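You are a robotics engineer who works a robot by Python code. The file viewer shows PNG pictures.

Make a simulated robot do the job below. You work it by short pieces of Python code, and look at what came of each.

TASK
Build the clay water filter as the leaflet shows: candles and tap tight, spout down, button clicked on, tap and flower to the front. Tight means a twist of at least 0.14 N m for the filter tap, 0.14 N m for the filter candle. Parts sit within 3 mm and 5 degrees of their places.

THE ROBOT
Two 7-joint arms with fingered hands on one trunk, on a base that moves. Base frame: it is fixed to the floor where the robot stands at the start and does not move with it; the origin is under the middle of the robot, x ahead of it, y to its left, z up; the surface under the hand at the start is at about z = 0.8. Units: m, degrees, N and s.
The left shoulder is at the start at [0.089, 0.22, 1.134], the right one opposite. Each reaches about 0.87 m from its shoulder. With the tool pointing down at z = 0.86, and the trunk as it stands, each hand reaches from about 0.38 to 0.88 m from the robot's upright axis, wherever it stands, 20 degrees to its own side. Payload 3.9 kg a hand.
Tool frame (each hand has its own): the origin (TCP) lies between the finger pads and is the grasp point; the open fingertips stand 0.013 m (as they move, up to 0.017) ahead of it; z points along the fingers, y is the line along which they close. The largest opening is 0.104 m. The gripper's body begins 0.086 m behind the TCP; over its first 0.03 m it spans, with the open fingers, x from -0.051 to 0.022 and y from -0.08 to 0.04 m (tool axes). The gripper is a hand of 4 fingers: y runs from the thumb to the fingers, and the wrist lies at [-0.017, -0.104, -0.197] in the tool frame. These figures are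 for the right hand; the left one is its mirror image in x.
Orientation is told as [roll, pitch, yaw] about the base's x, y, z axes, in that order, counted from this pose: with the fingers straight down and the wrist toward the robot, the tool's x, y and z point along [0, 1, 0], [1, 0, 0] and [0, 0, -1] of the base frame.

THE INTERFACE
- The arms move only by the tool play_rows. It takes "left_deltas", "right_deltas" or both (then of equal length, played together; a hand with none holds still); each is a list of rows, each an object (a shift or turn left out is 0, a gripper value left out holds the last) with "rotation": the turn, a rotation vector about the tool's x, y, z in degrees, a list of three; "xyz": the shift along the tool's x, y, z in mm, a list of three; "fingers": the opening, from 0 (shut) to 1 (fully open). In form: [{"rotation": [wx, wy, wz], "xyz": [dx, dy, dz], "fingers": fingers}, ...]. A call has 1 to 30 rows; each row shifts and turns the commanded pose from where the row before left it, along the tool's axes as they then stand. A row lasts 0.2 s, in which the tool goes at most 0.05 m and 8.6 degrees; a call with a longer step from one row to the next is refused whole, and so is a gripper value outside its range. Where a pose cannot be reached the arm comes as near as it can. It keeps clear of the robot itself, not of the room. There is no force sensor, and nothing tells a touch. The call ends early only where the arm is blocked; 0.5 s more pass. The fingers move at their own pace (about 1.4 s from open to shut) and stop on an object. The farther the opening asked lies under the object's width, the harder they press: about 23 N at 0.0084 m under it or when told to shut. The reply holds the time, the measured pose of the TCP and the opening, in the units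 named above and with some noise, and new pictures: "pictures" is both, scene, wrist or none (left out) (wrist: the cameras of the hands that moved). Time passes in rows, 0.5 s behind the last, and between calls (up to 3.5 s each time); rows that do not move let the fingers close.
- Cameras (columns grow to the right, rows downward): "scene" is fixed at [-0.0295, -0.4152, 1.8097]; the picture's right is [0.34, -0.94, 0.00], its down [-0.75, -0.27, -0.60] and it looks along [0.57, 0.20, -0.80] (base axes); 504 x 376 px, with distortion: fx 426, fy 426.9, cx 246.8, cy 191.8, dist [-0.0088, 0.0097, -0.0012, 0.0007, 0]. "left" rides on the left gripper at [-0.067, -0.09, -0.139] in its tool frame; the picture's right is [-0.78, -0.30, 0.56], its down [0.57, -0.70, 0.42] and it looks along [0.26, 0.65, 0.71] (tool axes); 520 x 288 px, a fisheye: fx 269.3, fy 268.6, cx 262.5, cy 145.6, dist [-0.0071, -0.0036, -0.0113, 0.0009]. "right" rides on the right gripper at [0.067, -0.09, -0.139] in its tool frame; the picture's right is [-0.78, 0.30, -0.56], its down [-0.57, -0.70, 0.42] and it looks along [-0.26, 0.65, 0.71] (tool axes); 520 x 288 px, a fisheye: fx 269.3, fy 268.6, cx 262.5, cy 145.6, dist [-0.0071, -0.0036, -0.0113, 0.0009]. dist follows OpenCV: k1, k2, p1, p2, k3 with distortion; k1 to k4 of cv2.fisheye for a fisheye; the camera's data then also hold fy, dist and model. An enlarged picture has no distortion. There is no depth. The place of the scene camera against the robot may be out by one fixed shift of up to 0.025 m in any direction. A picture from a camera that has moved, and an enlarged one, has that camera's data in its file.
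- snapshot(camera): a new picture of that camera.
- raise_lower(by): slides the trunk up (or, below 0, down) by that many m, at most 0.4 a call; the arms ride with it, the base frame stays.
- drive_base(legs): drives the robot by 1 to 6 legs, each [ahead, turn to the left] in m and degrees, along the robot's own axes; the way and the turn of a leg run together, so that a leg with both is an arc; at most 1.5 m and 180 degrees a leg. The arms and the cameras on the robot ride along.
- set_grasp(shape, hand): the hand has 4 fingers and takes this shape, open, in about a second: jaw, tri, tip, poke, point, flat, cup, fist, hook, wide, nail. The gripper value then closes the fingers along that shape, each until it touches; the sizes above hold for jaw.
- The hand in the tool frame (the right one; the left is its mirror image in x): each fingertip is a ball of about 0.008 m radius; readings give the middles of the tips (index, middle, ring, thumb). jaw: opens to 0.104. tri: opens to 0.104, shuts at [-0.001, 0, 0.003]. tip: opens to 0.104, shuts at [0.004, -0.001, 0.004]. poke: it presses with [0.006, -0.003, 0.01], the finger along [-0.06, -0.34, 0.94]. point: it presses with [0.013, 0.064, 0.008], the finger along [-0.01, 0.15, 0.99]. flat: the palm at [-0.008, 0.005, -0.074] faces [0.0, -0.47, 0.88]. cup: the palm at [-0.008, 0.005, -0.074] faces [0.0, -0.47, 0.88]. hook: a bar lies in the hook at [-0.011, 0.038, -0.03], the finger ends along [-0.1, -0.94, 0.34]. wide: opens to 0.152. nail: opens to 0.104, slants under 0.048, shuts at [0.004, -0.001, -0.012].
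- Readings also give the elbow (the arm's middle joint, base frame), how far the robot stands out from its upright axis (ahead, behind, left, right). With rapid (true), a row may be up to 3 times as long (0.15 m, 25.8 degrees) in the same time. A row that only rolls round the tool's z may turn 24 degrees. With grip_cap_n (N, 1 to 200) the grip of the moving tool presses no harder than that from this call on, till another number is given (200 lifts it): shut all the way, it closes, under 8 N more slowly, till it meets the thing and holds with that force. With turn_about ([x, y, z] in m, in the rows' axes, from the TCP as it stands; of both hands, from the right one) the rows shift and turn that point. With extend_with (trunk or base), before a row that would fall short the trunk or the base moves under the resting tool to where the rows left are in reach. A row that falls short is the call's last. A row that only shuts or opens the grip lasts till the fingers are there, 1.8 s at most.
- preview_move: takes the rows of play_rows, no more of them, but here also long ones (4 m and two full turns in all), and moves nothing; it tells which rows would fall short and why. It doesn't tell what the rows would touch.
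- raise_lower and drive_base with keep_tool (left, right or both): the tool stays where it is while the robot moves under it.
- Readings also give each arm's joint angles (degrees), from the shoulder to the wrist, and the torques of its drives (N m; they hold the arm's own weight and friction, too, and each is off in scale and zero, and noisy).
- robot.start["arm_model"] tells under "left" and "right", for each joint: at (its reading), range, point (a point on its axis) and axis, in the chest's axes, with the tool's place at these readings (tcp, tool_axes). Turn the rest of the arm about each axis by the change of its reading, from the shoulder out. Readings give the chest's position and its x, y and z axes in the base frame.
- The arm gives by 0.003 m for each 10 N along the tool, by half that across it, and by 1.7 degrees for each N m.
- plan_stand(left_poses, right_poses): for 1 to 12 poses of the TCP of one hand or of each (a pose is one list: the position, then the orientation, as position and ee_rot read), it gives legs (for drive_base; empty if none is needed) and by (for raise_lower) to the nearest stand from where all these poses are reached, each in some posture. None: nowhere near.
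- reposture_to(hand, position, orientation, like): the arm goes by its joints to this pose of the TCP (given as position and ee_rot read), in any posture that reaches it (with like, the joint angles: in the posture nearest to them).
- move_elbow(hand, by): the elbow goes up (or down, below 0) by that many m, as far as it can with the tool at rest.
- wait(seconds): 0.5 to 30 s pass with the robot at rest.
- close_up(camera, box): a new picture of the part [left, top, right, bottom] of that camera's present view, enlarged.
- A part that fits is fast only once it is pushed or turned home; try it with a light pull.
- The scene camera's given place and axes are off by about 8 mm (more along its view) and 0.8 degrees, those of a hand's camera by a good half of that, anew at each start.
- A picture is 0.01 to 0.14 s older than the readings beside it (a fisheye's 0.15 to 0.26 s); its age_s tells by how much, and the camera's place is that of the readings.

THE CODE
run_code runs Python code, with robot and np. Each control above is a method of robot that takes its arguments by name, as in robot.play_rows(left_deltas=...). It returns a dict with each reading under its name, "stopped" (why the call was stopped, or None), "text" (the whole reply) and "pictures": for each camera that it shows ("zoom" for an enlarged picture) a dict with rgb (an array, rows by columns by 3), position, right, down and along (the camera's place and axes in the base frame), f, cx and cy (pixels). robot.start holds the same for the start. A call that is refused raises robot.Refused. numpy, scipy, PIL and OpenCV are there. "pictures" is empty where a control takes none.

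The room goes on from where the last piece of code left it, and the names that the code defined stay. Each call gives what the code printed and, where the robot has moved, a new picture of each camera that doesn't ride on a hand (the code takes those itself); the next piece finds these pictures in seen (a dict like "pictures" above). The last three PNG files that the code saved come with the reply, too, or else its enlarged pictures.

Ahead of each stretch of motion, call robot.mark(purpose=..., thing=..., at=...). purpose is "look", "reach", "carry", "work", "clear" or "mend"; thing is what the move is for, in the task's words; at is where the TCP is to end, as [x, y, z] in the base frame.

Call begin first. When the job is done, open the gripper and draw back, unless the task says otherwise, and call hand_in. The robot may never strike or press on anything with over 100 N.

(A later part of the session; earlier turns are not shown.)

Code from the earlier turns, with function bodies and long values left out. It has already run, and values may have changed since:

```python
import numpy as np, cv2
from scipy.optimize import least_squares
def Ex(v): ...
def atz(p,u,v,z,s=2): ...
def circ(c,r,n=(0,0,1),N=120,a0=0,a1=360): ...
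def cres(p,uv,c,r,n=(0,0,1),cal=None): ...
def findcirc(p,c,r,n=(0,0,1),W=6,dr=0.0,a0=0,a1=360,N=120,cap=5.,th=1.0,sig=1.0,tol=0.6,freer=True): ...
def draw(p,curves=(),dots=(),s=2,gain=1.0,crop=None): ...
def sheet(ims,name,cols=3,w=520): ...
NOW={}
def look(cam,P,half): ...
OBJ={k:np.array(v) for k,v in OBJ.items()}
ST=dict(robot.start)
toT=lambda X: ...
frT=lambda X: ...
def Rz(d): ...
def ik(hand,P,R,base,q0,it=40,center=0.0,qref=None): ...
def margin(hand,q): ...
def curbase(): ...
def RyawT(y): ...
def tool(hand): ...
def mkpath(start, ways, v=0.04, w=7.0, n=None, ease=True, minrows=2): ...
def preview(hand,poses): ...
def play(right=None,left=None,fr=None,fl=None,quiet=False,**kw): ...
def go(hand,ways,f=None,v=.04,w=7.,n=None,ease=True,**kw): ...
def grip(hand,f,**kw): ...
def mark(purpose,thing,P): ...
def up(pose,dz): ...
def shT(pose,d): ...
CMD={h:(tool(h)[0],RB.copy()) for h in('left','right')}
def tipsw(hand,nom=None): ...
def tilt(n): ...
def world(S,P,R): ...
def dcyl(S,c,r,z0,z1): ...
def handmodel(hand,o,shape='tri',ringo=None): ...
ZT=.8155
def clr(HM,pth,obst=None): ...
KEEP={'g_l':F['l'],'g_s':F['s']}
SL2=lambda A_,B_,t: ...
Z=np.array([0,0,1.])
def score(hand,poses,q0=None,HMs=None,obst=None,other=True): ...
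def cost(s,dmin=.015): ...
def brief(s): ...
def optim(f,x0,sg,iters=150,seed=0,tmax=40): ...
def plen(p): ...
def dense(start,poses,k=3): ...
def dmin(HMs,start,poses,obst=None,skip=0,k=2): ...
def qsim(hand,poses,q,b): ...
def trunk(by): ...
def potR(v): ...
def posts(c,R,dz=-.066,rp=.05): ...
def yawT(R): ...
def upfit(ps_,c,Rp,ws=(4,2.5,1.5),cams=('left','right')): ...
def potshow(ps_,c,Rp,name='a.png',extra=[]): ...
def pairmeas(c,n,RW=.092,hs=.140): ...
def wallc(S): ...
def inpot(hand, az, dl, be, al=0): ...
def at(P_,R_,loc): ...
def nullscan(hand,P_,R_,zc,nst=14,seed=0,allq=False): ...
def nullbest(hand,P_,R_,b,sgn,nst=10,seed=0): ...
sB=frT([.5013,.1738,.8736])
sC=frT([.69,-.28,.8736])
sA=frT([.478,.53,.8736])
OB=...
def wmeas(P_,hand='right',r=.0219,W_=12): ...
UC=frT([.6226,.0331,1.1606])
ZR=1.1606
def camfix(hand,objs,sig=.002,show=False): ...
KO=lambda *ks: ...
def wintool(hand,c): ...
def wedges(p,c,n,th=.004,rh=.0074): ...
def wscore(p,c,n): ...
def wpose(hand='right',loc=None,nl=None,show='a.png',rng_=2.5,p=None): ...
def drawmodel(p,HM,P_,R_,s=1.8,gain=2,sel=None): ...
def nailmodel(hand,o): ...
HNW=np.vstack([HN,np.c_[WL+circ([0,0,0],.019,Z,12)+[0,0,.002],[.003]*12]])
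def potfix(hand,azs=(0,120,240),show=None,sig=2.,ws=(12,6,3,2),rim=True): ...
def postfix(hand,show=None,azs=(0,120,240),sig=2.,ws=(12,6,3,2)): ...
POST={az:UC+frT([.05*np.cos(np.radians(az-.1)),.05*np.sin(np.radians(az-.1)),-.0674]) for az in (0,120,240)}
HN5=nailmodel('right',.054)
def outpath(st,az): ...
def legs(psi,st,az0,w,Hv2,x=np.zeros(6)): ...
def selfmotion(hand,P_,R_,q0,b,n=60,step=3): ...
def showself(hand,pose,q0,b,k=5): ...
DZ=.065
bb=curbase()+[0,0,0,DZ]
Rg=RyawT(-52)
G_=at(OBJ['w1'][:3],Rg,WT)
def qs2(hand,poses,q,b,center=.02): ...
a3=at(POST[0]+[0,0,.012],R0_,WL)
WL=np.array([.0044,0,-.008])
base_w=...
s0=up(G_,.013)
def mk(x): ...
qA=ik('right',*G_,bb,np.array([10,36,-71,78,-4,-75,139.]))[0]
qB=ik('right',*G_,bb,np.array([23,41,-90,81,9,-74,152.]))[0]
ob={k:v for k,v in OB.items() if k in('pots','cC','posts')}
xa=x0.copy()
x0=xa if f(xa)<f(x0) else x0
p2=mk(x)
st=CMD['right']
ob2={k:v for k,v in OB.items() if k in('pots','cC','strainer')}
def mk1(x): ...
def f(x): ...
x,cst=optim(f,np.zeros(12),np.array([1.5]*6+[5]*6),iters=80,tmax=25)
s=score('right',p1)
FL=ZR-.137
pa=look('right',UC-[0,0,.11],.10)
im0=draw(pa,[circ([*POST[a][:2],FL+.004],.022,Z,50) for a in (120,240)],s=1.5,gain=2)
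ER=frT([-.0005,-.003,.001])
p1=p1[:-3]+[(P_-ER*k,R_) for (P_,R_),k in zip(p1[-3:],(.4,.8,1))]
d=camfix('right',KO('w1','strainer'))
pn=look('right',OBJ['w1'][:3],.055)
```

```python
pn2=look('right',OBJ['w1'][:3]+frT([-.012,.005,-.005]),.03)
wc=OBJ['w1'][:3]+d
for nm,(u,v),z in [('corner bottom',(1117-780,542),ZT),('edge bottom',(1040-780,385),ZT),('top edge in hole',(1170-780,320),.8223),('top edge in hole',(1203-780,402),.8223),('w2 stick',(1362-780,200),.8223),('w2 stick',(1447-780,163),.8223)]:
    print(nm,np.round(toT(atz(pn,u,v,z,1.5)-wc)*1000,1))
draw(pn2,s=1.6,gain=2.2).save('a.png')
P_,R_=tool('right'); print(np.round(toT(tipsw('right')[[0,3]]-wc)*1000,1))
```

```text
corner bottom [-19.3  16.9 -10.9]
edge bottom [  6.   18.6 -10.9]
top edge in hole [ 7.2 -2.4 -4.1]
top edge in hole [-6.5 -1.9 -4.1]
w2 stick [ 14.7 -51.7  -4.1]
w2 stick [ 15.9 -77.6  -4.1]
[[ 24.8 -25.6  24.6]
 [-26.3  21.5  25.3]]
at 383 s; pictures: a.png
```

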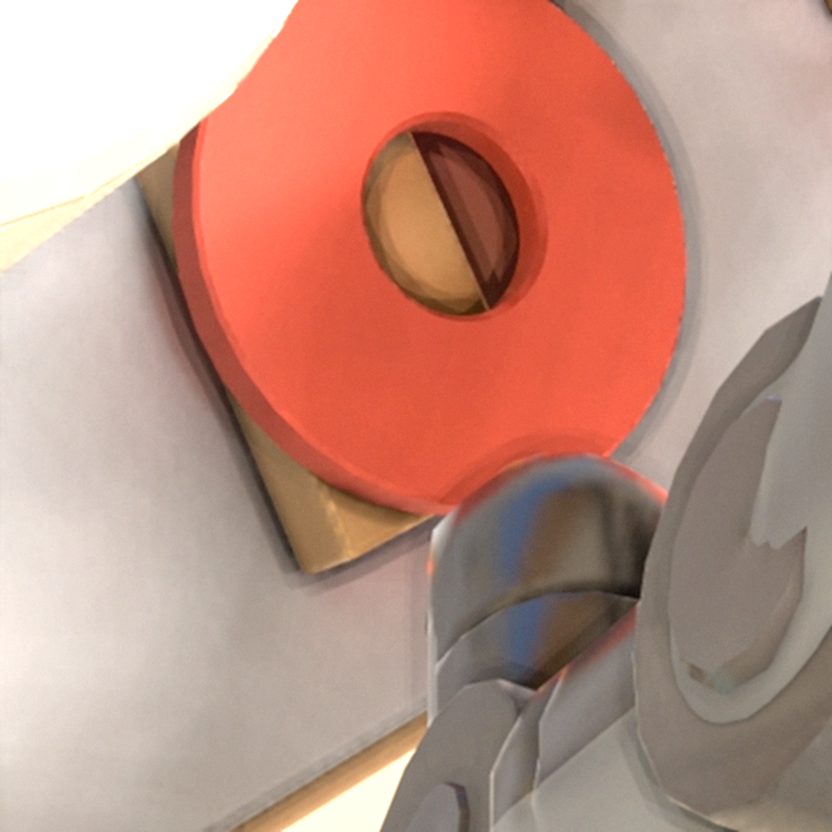

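```python
P_,R_=tool('right'); Ro=np.eye(3); st=CMD['right']
cur_pt=P_+R_@np.array([.0048,-.0015,-.0087])     # where the washer's top middle should sit in the hand
Rn=Rz(26)
Gn=(wc+Rn@(st[0]-cur_pt),Rn@st[1]); mid=(Gn[0]+[0,0,.012],SL2(st[1],Gn[1],.85))
pth=mkpath(st,[mid,Gn],v=.012,w=7); print(len(pth),clr(HN5,dense(st,pth)))
r=play(right=pth,settle=2)
d=camfix('right',KO('w1','strainer')); wl=wintool('right',OBJ['w1'][:3]+d); print('washer top in tool',wl)
pn=look('right',OBJ['w1'][:3],.055); draw(pn,[circ(OBJ['w1'][:3]+d,.0219)],s=1.5,gain=1.8).save('a.png')
```

```text
7 {'cC': (16.9, 0), 'table': (2.7, 20), 'strainer': (26.3, 20)}
right t 384.5 T [ 0.4414 -0.1681  0.8174] err(mm,T) [-0.3 -4.5  1.8] rot(T) [-0.27 -0.16 -0.04] open 0.0538 
   q [31.4, 46.9, -107.0, 83.3, -3.1, -61.5, 149.3] tau [8.3, 6.13, 3.18, 1.7, -0.6, -0.83, 0.03] elbow [ 0.3  -0.34  1.29] chest 1.4772
world seen shifted by (T mm) [-0.2  0.6 -0.4] +- [0.3 0.2 0.3] [(77, [-0.3, 0.9]), (59, [-1.1, 0.7])]
washer top in tool [ 5.3  0.3 -8.5]
at 385 s; pictures: scene, a.png
```

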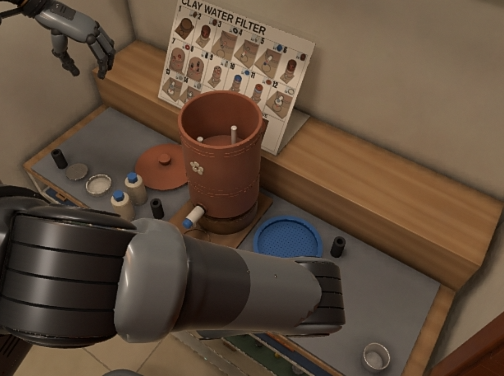

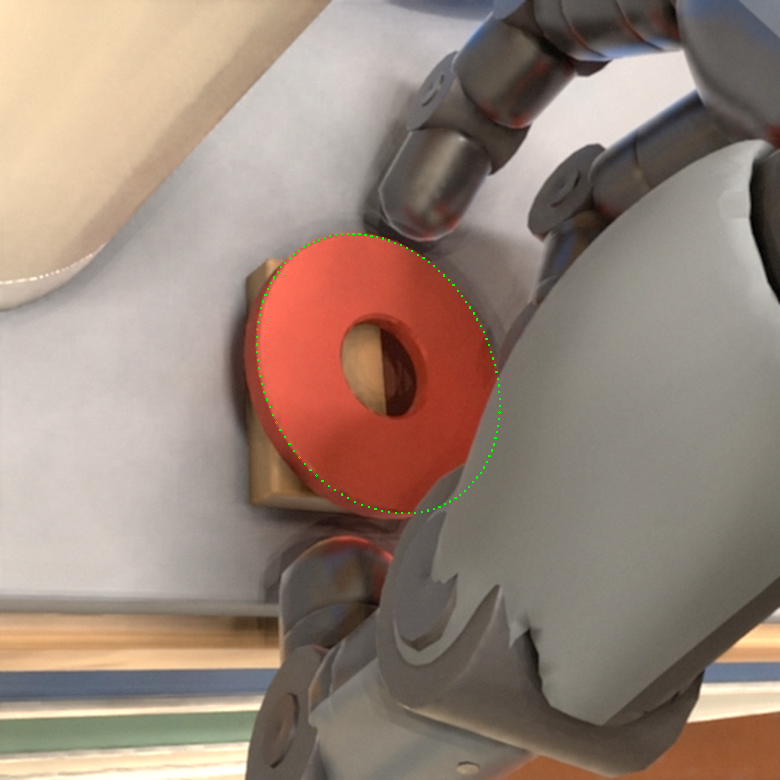

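```python
r=grip('right',0.)
loc,nl,p=wpose(loc=np.array([.0045,-.001,-.0075]))
st=CMD['right']; s0=up(st,.013); bb=curbase(); qA=np.array(ST['right_joint angles'])
base_w=[(OBJ['w1'][:3]+frT([.01,-.015,.14]),RyawT(-28)),(frT([.54,-.11,1.16]),RyawT(-32)),(frT([.6,-.01,1.19]),RyawT(-45)),(UC+frT([.012,0,-.005]),RyawT(-62)),(UC+frT([.035,0,-.04]),inpot('right',0,10,6))]
def mk(x):
    ws=[at(P_+frT(x[6*i:6*i+3])*(.01 if i<3 else .003),R_@Ex(np.radians(x[6*i+3:6*i+6])),WL) for i,(P_,R_) in enumerate(base_w)]
    return mkpath(s0,ws+[a3],v=.04,w=7)
def f(x):
    p=mk(x); c=0
    s=qsim('right',p,qA,bb); mm=np.array([margin('right',q) for q in s['Q']])
    c+=3000*max(s['e']-.0005,0)+1.*max(14-mm.min(),0)+.1*np.maximum(18-mm,0).sum()+s['tot']/100+500*max(.04-s['torso'],0)+.3*max(s['dq']-12,0)
    dd=np.array([min(g(world(HNW,*q)) for g in ob.values()) for q in dense(s0,p,2)]); need=np.interp(np.arange(len(dd))[::-1],[0,3,8,12],[.0015,.004,.010,.016])
    c+=600*np.maximum(need-dd,0).max()+10*plen(p)+.25*len(p)+.015*np.abs(x).sum()
    return c
x0=np.zeros(30); x0[[9,15,21]]=[10,12,10]
x,cst=optim(f,x0,np.array([1.5,1.5,1,5,5,5]*5),iters=250,tmax=60); p2=mk(x)
s2=qsim('right',p2,qA,bb); print(cst,np.round(s2['Q'][::2]).astype(int),s2['m'],s2['e'],s2['torso'])
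print(len(p2),[round(min(g(world(HNW,*q)) for g in ob.values())*1000) for q in p2]); print(np.round([np.r_[toT(P_+R_@WL),tilt(-R_[:,2]),yawT(R_[:,[1,0,2]])] for P_,R_ in p2],3))
r=preview('right',[s0]+p2+[up(a3,-.02)])
```

```text
right t 386.0 T [ 0.4414 -0.168   0.8178] err(mm,T) [-0.3 -4.3  2.2] rot(T) [-0.25 -0.19 -0.08] open 0.0344 
   q [31.4, 47.0, -107.0, 83.4, -3.1, -61.6, 149.3] tau [7.71, 6.71, 2.56, 2.37, -0.61, -0.67, 0.15] elbow [ 0.3  -0.34  1.29] chest 1.4772
   tips [[0.0093, 0.0238, -0.0119], [-0.0115, -0.003, -0.05], [-0.0299, -0.007, -0.0579], [-0.0006, -0.027, -0.0126]]
washer in tool [ 4.7 -1.  -7.2] n [-0.043  0.002 -0.999] world [ 0.4426 -0.1632  0.825 ] [-1.18 -2.04] res 0.64
24.880185751285747 [[  31   47 -107   83   -3  -62  149]
 [  32   55 -101   98    0  -68  145]
 [  33   64  -94  113    9  -77  142]
 [  38   72  -87  123   21  -80  132]
 [  49   74  -81  123   41  -79  112]
 [  57   71  -77  117   54  -82   99]
 [  61   64  -76  115   53  -92  114]
 [  64   54  -76  108   51  -98  129]
 [  64   40  -78   95   45  -95  143]
 [  64   31  -79   83   44  -98  152]
 [  64   22  -78   67   46 -102  158]
 [  66   15  -76   51   50 -103  161]] 11.131412420503068 3.848276302603099e-07 0.10987592237252994
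23 [20, 23, 30, 50, 80, 78, 69, 76, 58, 41, 24, 17, 24, 22, 26, 26, 18, 14, 12, 9, 7, 3, 2]
[[  0.445  -0.162   0.851   0.11   -0.12  -27.24 ]
 [  0.448  -0.165   0.883   0.34   -0.38  -29.91 ]
 [  0.454  -0.168   0.922   0.63   -0.74  -33.47 ]
 [  0.462  -0.168   0.961   0.89   -1.13  -37.02 ]
 [  0.471  -0.167   0.997   1.13   -1.52  -40.58 ]
 [  0.486  -0.162   1.032   4.94   -1.28  -36.36 ]
 [  0.509  -0.152   1.068   8.81   -0.72  -32.08 ]
 [  0.536  -0.14    1.1    12.62    0.16  -27.87 ]
 [  0.56   -0.127   1.127  16.35    1.36  -23.73 ]
 [  0.577  -0.115   1.148  17.04    1.55  -23.84 ]
 [  0.587  -0.099   1.167  13.68    0.32  -29.54 ]
 [  0.596  -0.08    1.182  10.23   -0.52  -35.26 ]
 [  0.604  -0.057   1.191   6.7    -0.97  -41.02 ]
 [  0.614  -0.028   1.188   3.06   -3.7   -45.83 ]
 [  0.623   0.013   1.175  -0.91   -7.41  -50.13 ]
 [  0.633   0.044   1.158  -5.2   -10.82  -54.39 ]
 [  0.641   0.05    1.143  -8.54  -10.86  -59.94 ]
 [  0.649   0.05    1.128 -10.67   -8.15  -66.55 ]
 [  0.655   0.049   1.117 -12.29   -5.29  -73.19 ]
 [  0.661   0.046   1.112 -12.1    -3.25  -80.07 ]
 [  0.667   0.041   1.107 -11.68   -1.25  -86.95 ]
 [  0.671   0.036   1.105 -11.22    0.21  -92.1  ]
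 [  0.673   0.033   1.105 -10.97    0.87  -94.5  ]]
preview: every row is in reach
right
at 386 s; pictures: scene, a.png
```

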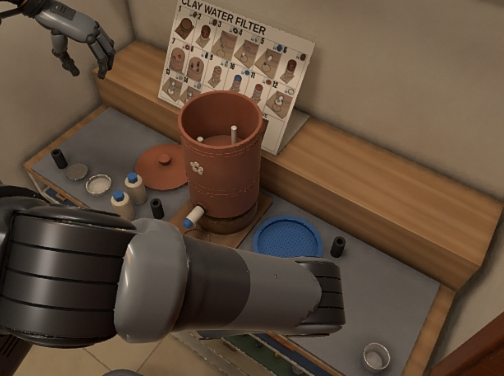

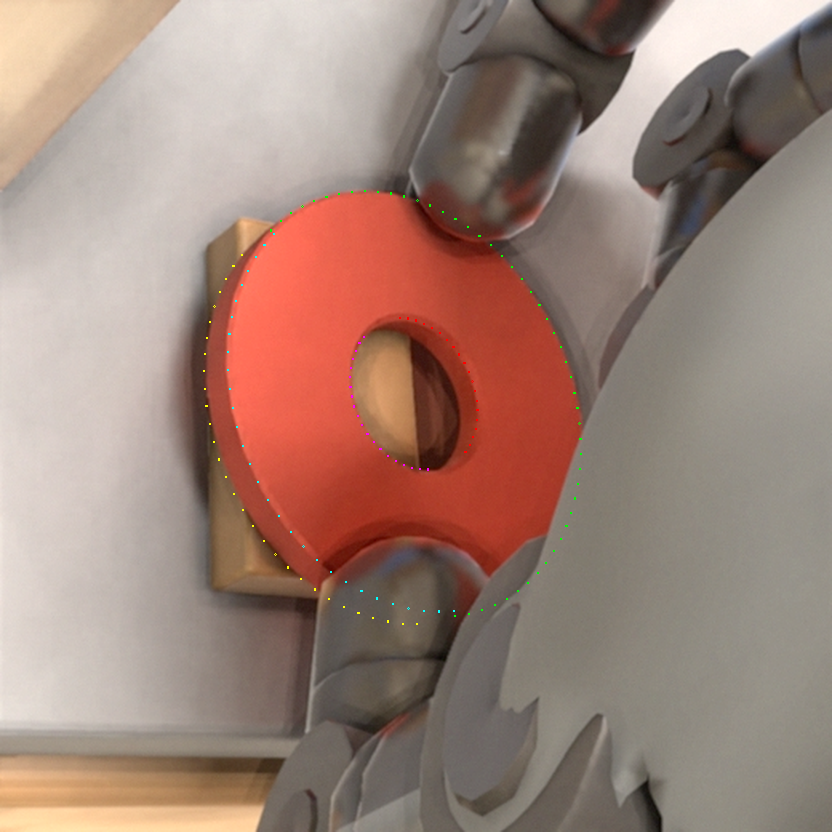

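```python
mark('carry','red washer',up(a3,-.02)[0])
r=play(right=[up(st,.005),s0]+p2[:2],settle=2); print(ST['right_fingertips'])
loc,nl,p=wpose(loc=loc,nl=nl)
```

```text
right t 387.6 T [ 0.4463 -0.1733  0.8765] err(mm,T) [ 0.9 -4.3  2. ] rot(T) [-0.2  -0.36  0.2 ] open 0.0336 
   q [34.4, 56.0, -105.1, 98.6, 0.7, -68.1, 147.5] tau [7.43, 5.81, 3.22, 2.14, -0.77, -0.71, 0.06] elbow [ 0.31 -0.37  1.33] chest 1.4768
[[0.0091, 0.0243, -0.0112], [-0.0107, -0.0014, -0.056], [-0.0301, -0.0064, -0.0626], [-0.0006, -0.027, -0.0126]]
washer in tool [ 4.6 -0.4 -6.3] n [-0.032  0.022 -0.999] world [ 0.4482 -0.1691  0.8828] [ 0.19 -2.42] res 0.53
at 388 s; pictures: scene, a.png
```

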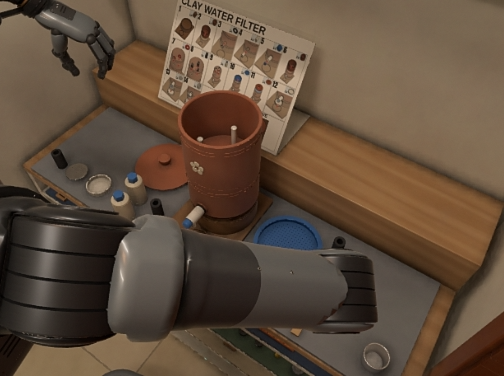

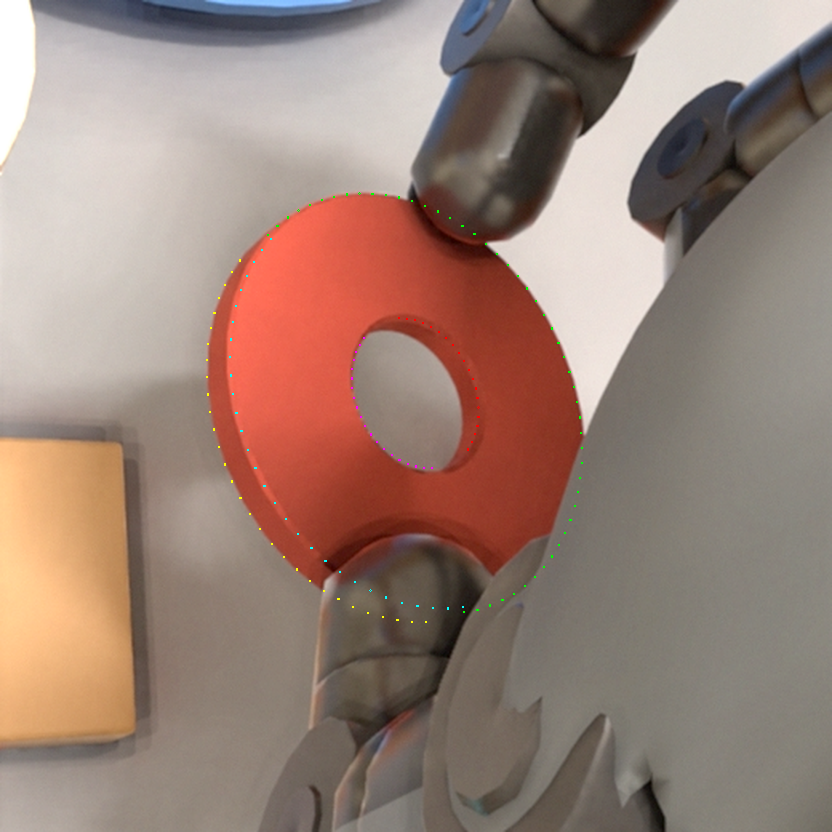

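```python
pth=mkpath(CMD['right'],p2[2:18],v=.04,w=7); print(len(pth))
r=play(right=pth,settle=3); print(ST['right_fingertips'])
loc,nl,p=wpose(loc=loc,nl=nl,show='b.png')
d=postfix('right',show='a.png')
P_,R_=tool('right'); print('true err',np.round(toT(P_-d-CMD['right'][0])*1000,1))
```

```text
18
right t 391.8 T [0.6452 0.0451 1.119 ] err(mm,T) [-0.9 -4.3  0. ] rot(T) [-0.4   0.11  0.15] open 0.0336 
   q [67.9, 33.4, -84.6, 84.9, 48.8, -95.7, 155.5] tau [16.7, 4.72, 7.57, 0.19, -1.29, -0.54, 0.06] elbow [ 0.42 -0.2   1.4 ] chest 1.4752
[[0.008, 0.0229, -0.0115], [-0.0107, -0.0014, -0.056], [-0.0301, -0.0064, -0.0626], [-0.0006, -0.027, -0.0126]]
washer in tool [ 4.8 -0.6 -5.6] n [ 0.05   0.011 -0.999] world [0.6482 0.0468 1.1256] [-7.6  -7.18] res 0.32
pot seen shifted by (T mm) [ 0.3 -0.9 -0.4] [(120, 0.11), (16, 0.28), (34, 0.28)]
true err [-1.2 -3.4  0.4]
at 392 s; pictures: scene, b.png, a.png
```

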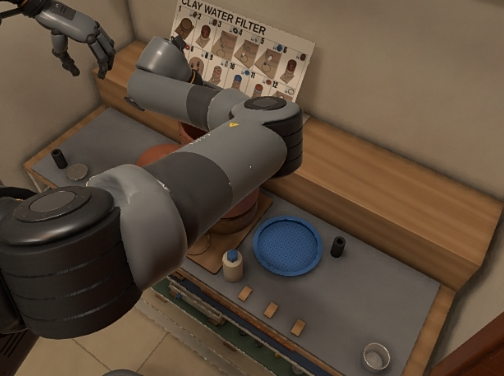

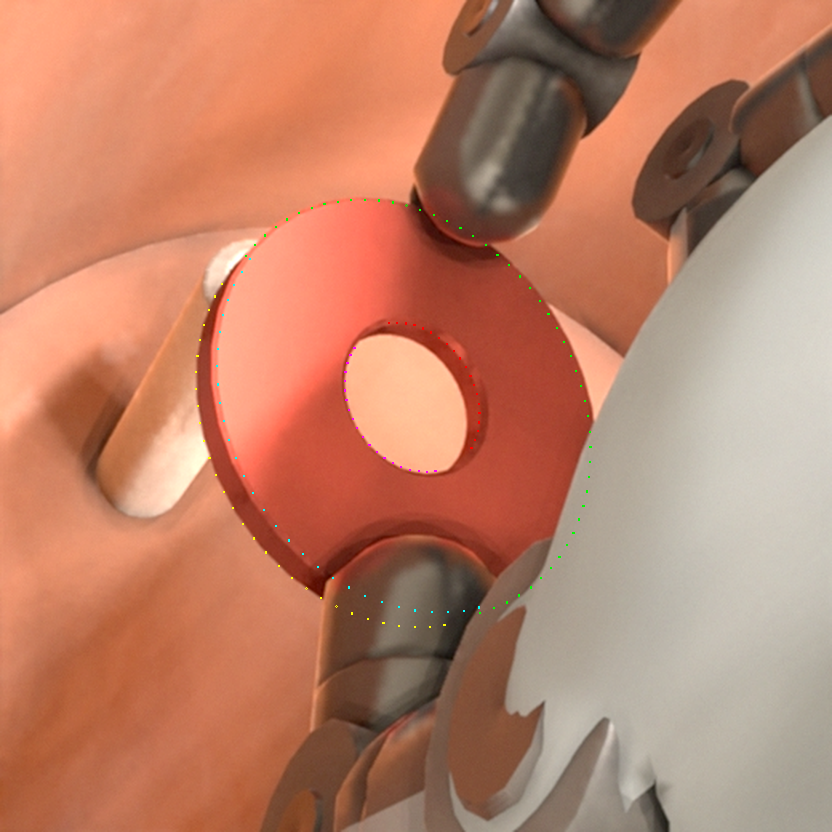

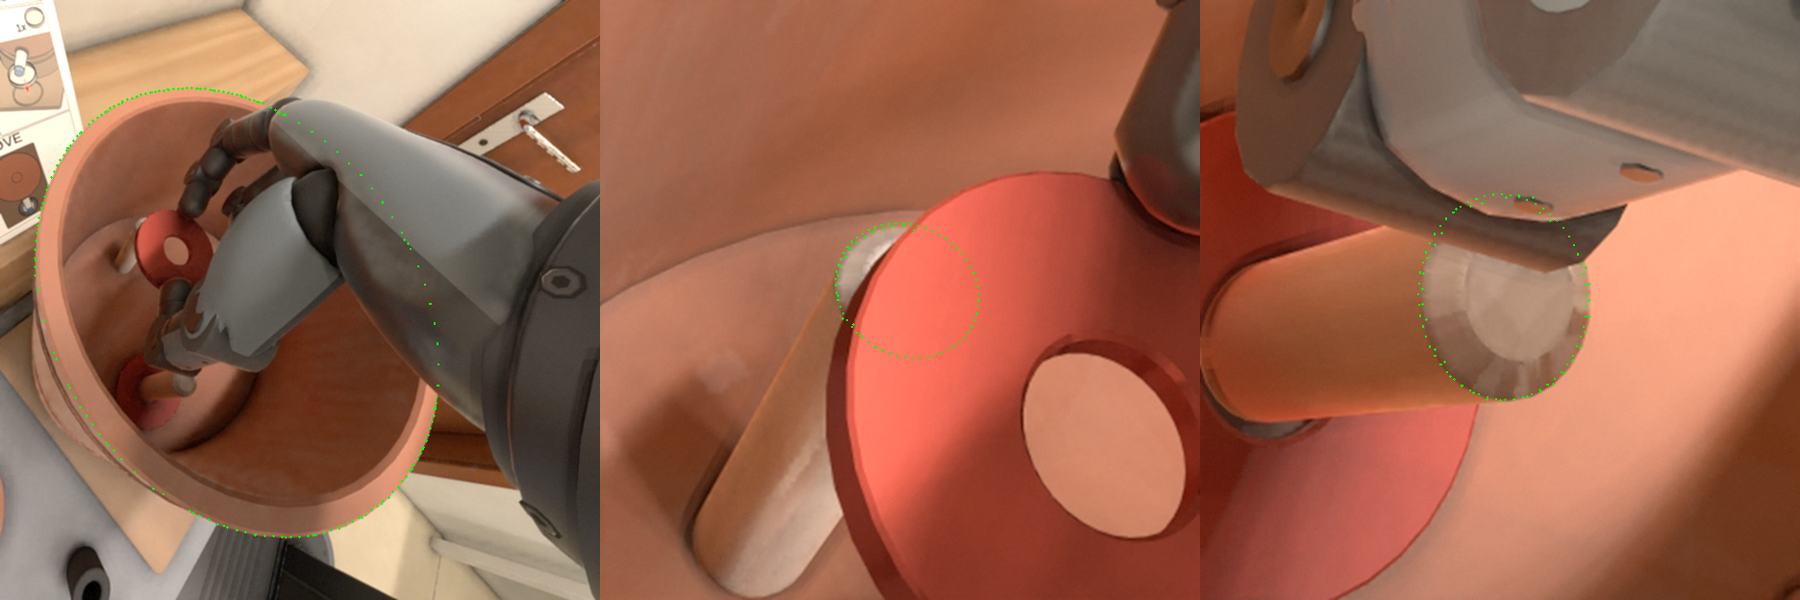

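```python
ER=frT([-.0012,-.0034,.0008]); R0_=inpot('right',0,-4.5,12)
a3=at(POST[0]+[0,0,.009]-ER,R0_,loc)
pth=mkpath(CMD['right'],[(P_-ER*k,R_) for (P_,R_),k in zip(p2[18:21],(.5,.8,1))]+[a3],v=.015,w=7); print(len(pth),[round(min(g(world(HNW,q[0]+ER,q[1])) for g in ob.values())*1000) for q in pth])
r=play(right=pth,settle=2); print(ST['right_fingertips'])
loc,nl,p=wpose(loc=loc,nl=nl,show='b.png')
d=postfix('right',azs=(120,))
P_,R_=tool('right'); e=toT(P_+R_@loc-POST[0]-d)*1000; print('washer - post',np.round(e,1))
```

```text
7 [13, 12, 11, 8, 6, 4, 2]
right t 393.7 T [0.6685 0.0322 1.0954] err(mm,T) [-1.7 -3.8  0.5] rot(T) [-0.22 -0.13 -0.09] open 0.0335 
   q [69.3, 15.2, -82.3, 50.8, 57.3, -101.9, 164.7] tau [18.33, 3.36, 4.93, 0.01, -1.13, -0.74, 0.08] elbow [ 0.4  -0.12  1.38] chest 1.4762
[[0.008, 0.0229, -0.0115], [-0.0107, -0.0014, -0.056], [-0.0301, -0.0064, -0.0626], [0.0009, -0.027, -0.0131]]
washer in tool [ 4.9 -0.8 -4.8] n [ 0.069  0.009 -0.998] world [0.6723 0.0327 1.101 ] [-8.18  0.34] res 0.5
pot seen shifted by (T mm) [ 0.   0.2 -0.2] [(79, 0.15)]
washer - post [-0.3 -0.5  8. ]
at 394 s; pictures: scene, b.png
```

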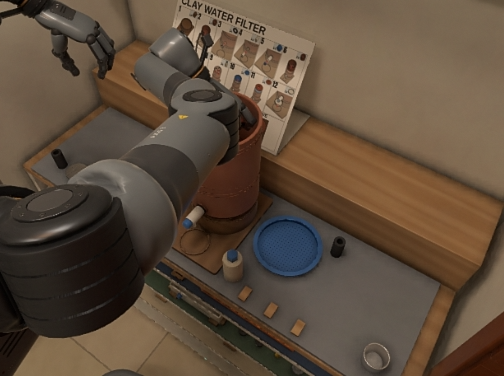

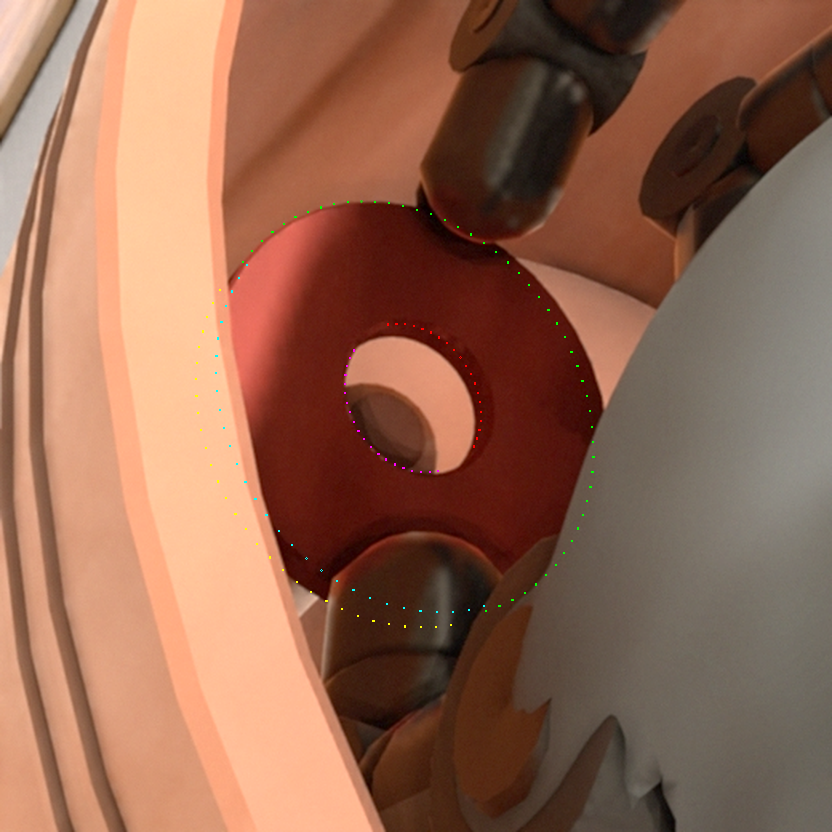

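```python
st=CMD['right']; r=go('right',shT(st,[0,.0003,-.0145]),v=.005,settle=2); print(ST['right_fingertips'])
draw(look('right',POST[0],.05),s=1.4,gain=2).save('a.png')
```

```text
right t 395.2 T [0.6691 0.0322 1.0813] err(mm,T) [-1.1 -4.2  0.9] rot(T) [-0.26 -0.1  -0.07] open 0.0335 
   q [68.6, 13.0, -83.1, 47.1, 56.8, -99.9, 164.0] tau [17.8, 4.53, 4.57, -0.4, -1.25, -0.66, 0.07] elbow [ 0.4  -0.11  1.38] chest 1.4762
[[0.008, 0.0229, -0.0115], [-0.0107, -0.0014, -0.056], [-0.0301, -0.0064, -0.0626], [0.0009, -0.027, -0.0131]]
at 395 s; pictures: scene, a.png
```

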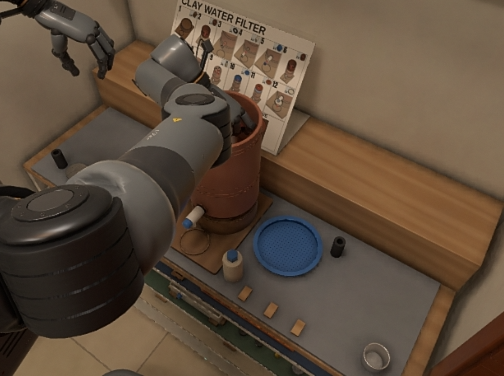

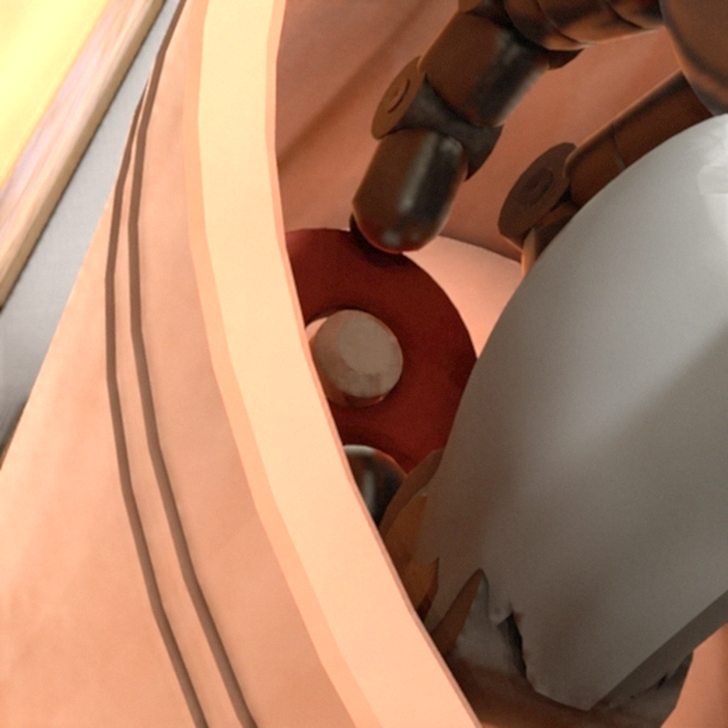

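```python
P_,R_=tool('right'); p=look('right',P_+R_@loc,.04); d=postfix('right',azs=(0,))
print('post top in tool',wintool('right',POST[0]+d))
draw(p,[circ(POST[0]+d,.0047,Z,30),circ(POST[0]+d-[0,0,.002],.0069,Z,40),circ(P_+R_@loc,.0219,R_@nl),circ(P_+R_@loc,.008,R_@nl,40)],s=1.8,gain=3).save('a.png')
```

```text
pot seen shifted by (T mm) [ 0.1  0.2 -0.4] [(118, 0.25), (33, 0.31)]
post top in tool [  5.8  -1.2 -10.5]
at 395 s; pictures: a.png
```

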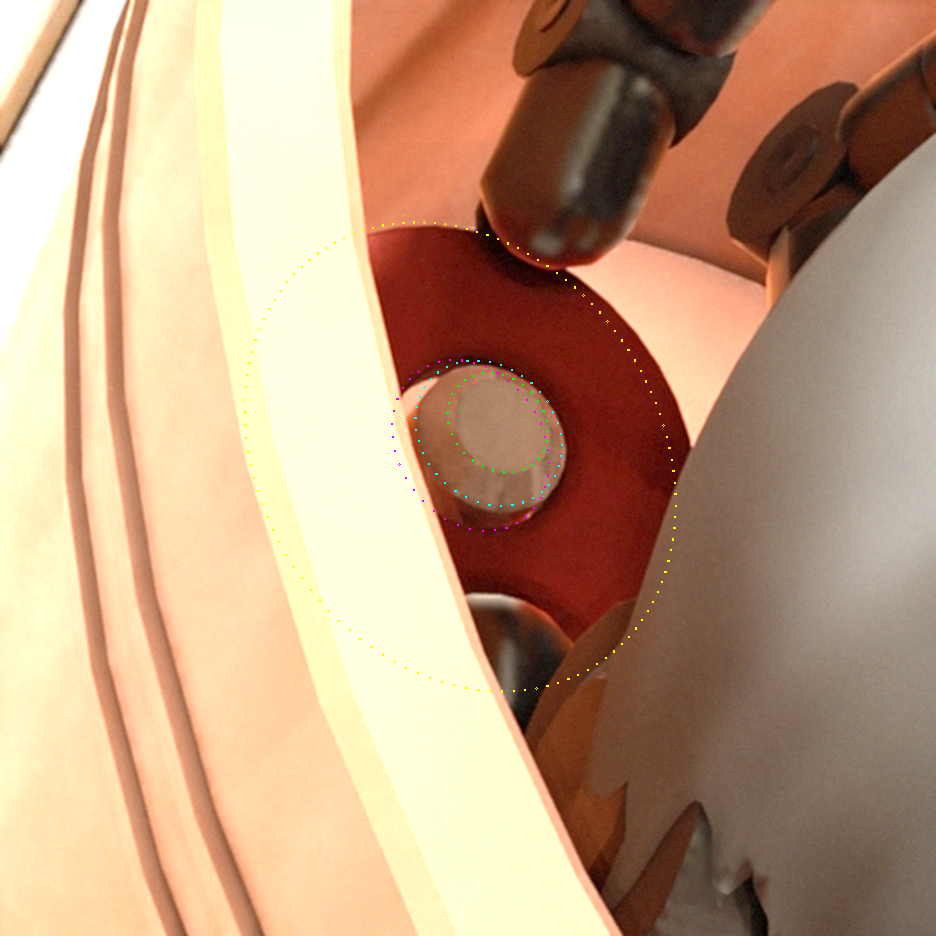

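```python
st=CMD['right']; r=play(right=[up(st,-.0015),up(st,-.003)],settle=0,quiet=True)
mark('clear','red washer',CMD['right'][0]+[0,0,.1])
r=grip('right',.0495/.104)
draw(look('right',POST[0],.05),s=1.2,gain=2).save('a.png')
NOW.pop('scene',None)
for nm,P_ in (('sC',sC),('sB',sB),('sA',sA)): KEEP[nm+'_s2']=look('scene',P_-[0,0,.025],.04)
sheet([draw(KEEP[k],[circ(P_,.015)],s=1.5,gain=2) for k,P_ in (('sC_s2',sC),('sB_s2',sB),('sA_s2',sA),('slA_l',sA))],'b.png',2,600)
```

```text
right t 397.5 T [0.6698 0.033  1.0793] err(mm,T) [-0.5 -3.3  1.9] rot(T) [-0.31 -0.19 -0.04] open 0.0499 
   q [68.4, 12.5, -83.3, 46.2, 56.7, -99.5, 163.8] tau [17.45, 3.2, 4.06, 0.29, -1.14, -0.77, 0.1] elbow [ 0.39 -0.1   1.38] chest 1.4762
   tips [[0.01, 0.0307, -0.0103], [-0.0112, -0.0039, -0.0475], [-0.0307, -0.0068, -0.0545], [0.0007, -0.0323, -0.0122]]
at 398 s; pictures: scene, a.png, b.png
```

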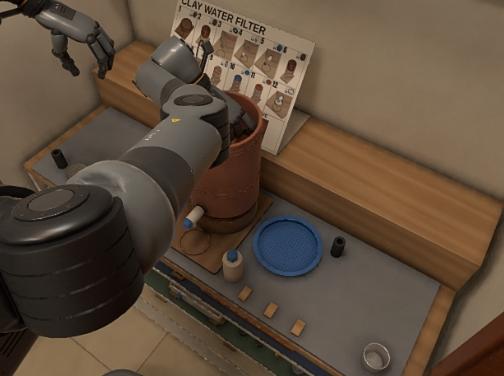

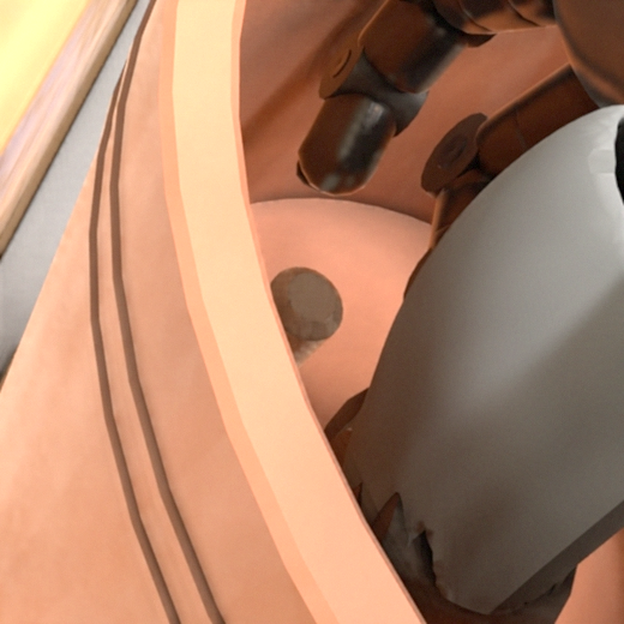

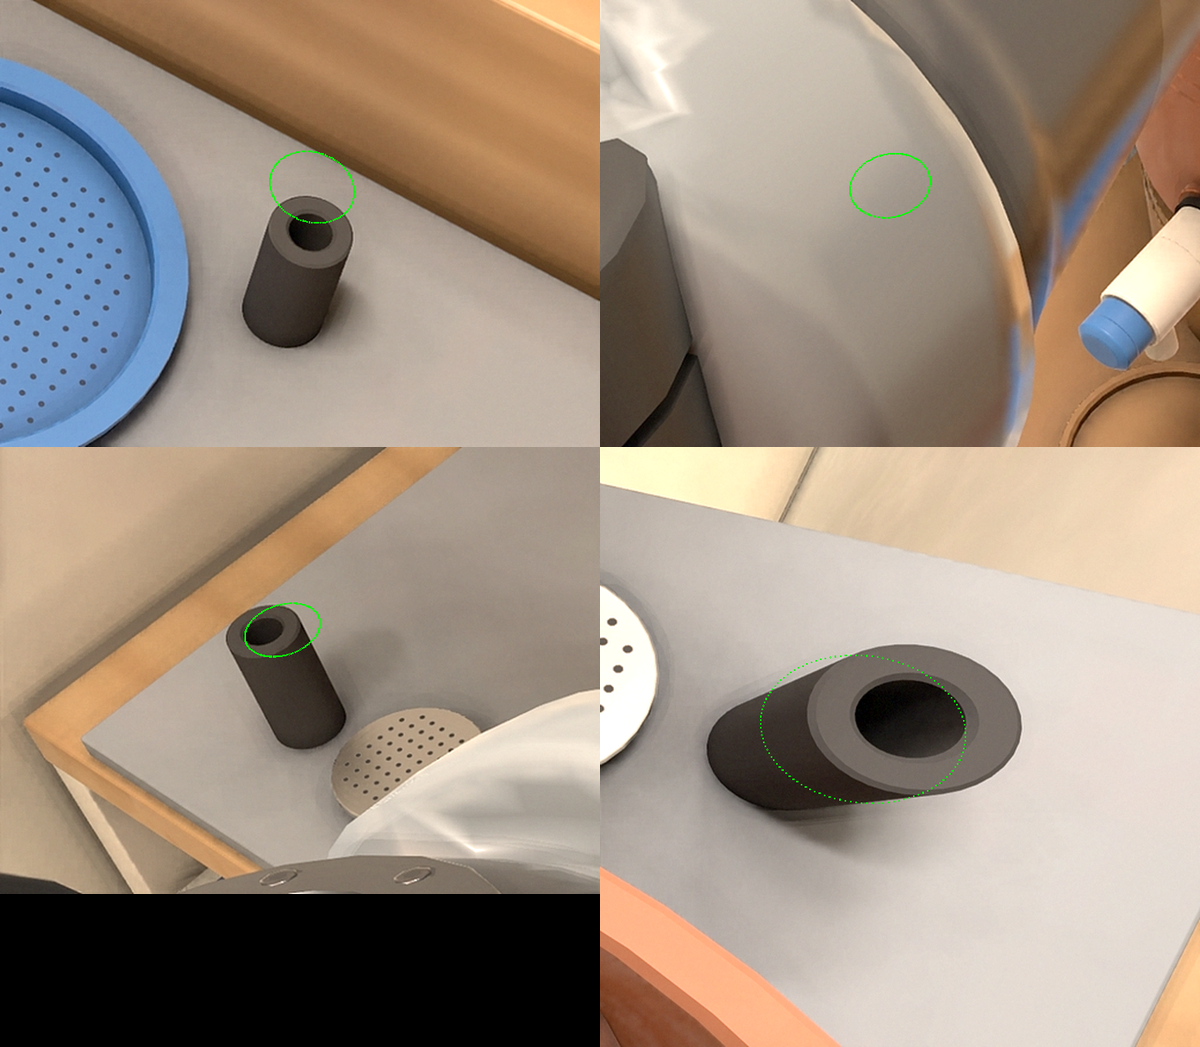

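```python
def fit2(obs,c,r,W_=25,freer=False,ws=(2.5,1.5),fixz=False):
    D=[]
    for p in obs:
        o=findcirc(p,c,r,W=W_,freer=freer,th=.5); D.append((p,o['uv'])); print('  ',p['cam'],toT(o['c']),round(o['r'],4),o['k'])
    s=least_squares(lambda x:np.concatenate([cres(p,uv,c+x[:3]/1000,r+x[3]/1000)*np.linalg.norm(c-p['p0'])/p['f']*3000 for p,uv in D]+[[x[2]*(100 if fixz else .01),x[3]*.1]]),np.zeros(4),loss='cauchy')
    cc=c+s.x[:3]/1000; print(toT(cc),round(r+s.x[3]/1000,4)); return cc,r+s.x[3]/1000
sC0=atz(KEEP['sC_s2'],311,232,.8736,600/504); sC,_=fit2([KEEP['sC_s2']],sC0,.015,8,fixz=True)
sA0=atz(KEEP['sA_s2'],264,632-447,.8736,600/504); sA,_=fit2([KEEP['sA_s2'],KEEP['slA_l']],sA0,.015,12)
d0=atz(KEEP['dish_l'],295,281,.829,500/520); DISH,rD=fit2([KEEP['dish_l'],KEEP['dish_s']],d0,.036,20,True)
g0=atz(KEEP['grate_l'],747-500,246,.826,500/520); GRATE,rG=fit2([KEEP['grate_l'],KEEP['grate_s']],g0,.032,20,True)
sheet([draw(KEEP[k],[circ(P_,r_)],s=1.5,gain=1.5) for k,P_,r_ in (('sC_s2',sC,.015),('sA_s2',sA,.015),('slA_l',sA,.015),('dish_l',DISH,rD),('dish_s',DISH,rD),('grate_l',GRATE,rG),('grate_s',GRATE,rG))],'a.png',4,480)
SL=np.array([-.001,.001,.004])
for o in (.03,.04):
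  HT=handmodel('right',o,'tri')
  for dep in (.045,.06,.082):
    print(o,dep,[ (be,max((round(wallc(world(HT,*at([*POST[0][:2],ZR-dep],inpot('right',0,dl,be),SL)))*1000,1),dl) for dl in range(-12,13,2))) for be in (0,5,10,15)],
       'curled out',[ (be,max((round(wallc(world(HT,*at([*POST[0][:2],ZR-dep],inpot('right',180,dl,-be),SL)))*1000,1),dl) for dl in range(-30,31,3))) for be in (15,20,25,30)])
```

```text
scene [ 0.673  -0.2879  0.8736] 0.015 112
[ 0.673  -0.2879  0.8736] 0.0149
   scene [0.4729 0.5362 0.8736] 0.015 111
   left [0.4732 0.5361 0.8736] 0.015 103
[0.4731 0.5361 0.8735] 0.015
   left [0.4789 0.3819 0.829 ] 0.036 89
   scene [0.4786 0.3829 0.829 ] 0.0358 120
[0.4786 0.3823 0.8296] 0.0358
   left [0.4773 0.4735 0.826 ] 0.032 82
   scene [0.4764 0.474  0.826 ] 0.0318 110
[0.4767 0.4742 0.8256] 0.0318
0.03 0.045 [(0, (0.9, -2)), (5, (3.9, -2)), (10, (6.7, -2)), (15, (9.3, -2))] curled out [(15, (2.9, 18)), (20, (6.4, 15)), (25, (9.8, 12)), (30, (13.3, 9))]
0.03 0.06 [(0, (-0.6, 2)), (5, (2.3, 2)), (10, (5.5, 0)), (15, (8.7, 0))] curled out [(15, (2.2, 18)), (20, (5.7, 15)), (25, (9.0, 12)), (30, (12.4, 9))]
0.03 0.082 [(0, (-0.6, 2)), (5, (2.3, 2)), (10, (5.5, 0)), (15, (8.7, 0))] curled out [(15, (2.2, 18)), (20, (5.7, 15)), (25, (9.0, 12)), (30, (12.4, 9))]
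0.04 0.045 [(0, (0.9, -2)), (5, (3.8, -2)), (10, (6.5, -2)), (15, (9.2, -2))] curled out [(15, (2.9, 18)), (20, (6.4, 15)), (25, (9.8, 12)), (30, (12.9, 9))]
0.04 0.06 [(0, (-0.9, 2)), (5, (2.0, 2)), (10, (5.5, 0)), (15, (8.7, 0))] curled out [(15, (2.2, 18)), (20, (5.7, 15)), (25, (9.0, 12)), (30, (12.4, 9))]
0.04 0.082 [(0, (-0.9, 2)), (5, (2.0, 2)), (10, (5.5, 0)), (15, (8.7, 0))] curled out [(15, (2.2, 18)), (20, (5.7, 15)), (25, (9.0, 12)), (30, (12.4, 9))]
at 398 s; pictures: a.png
```

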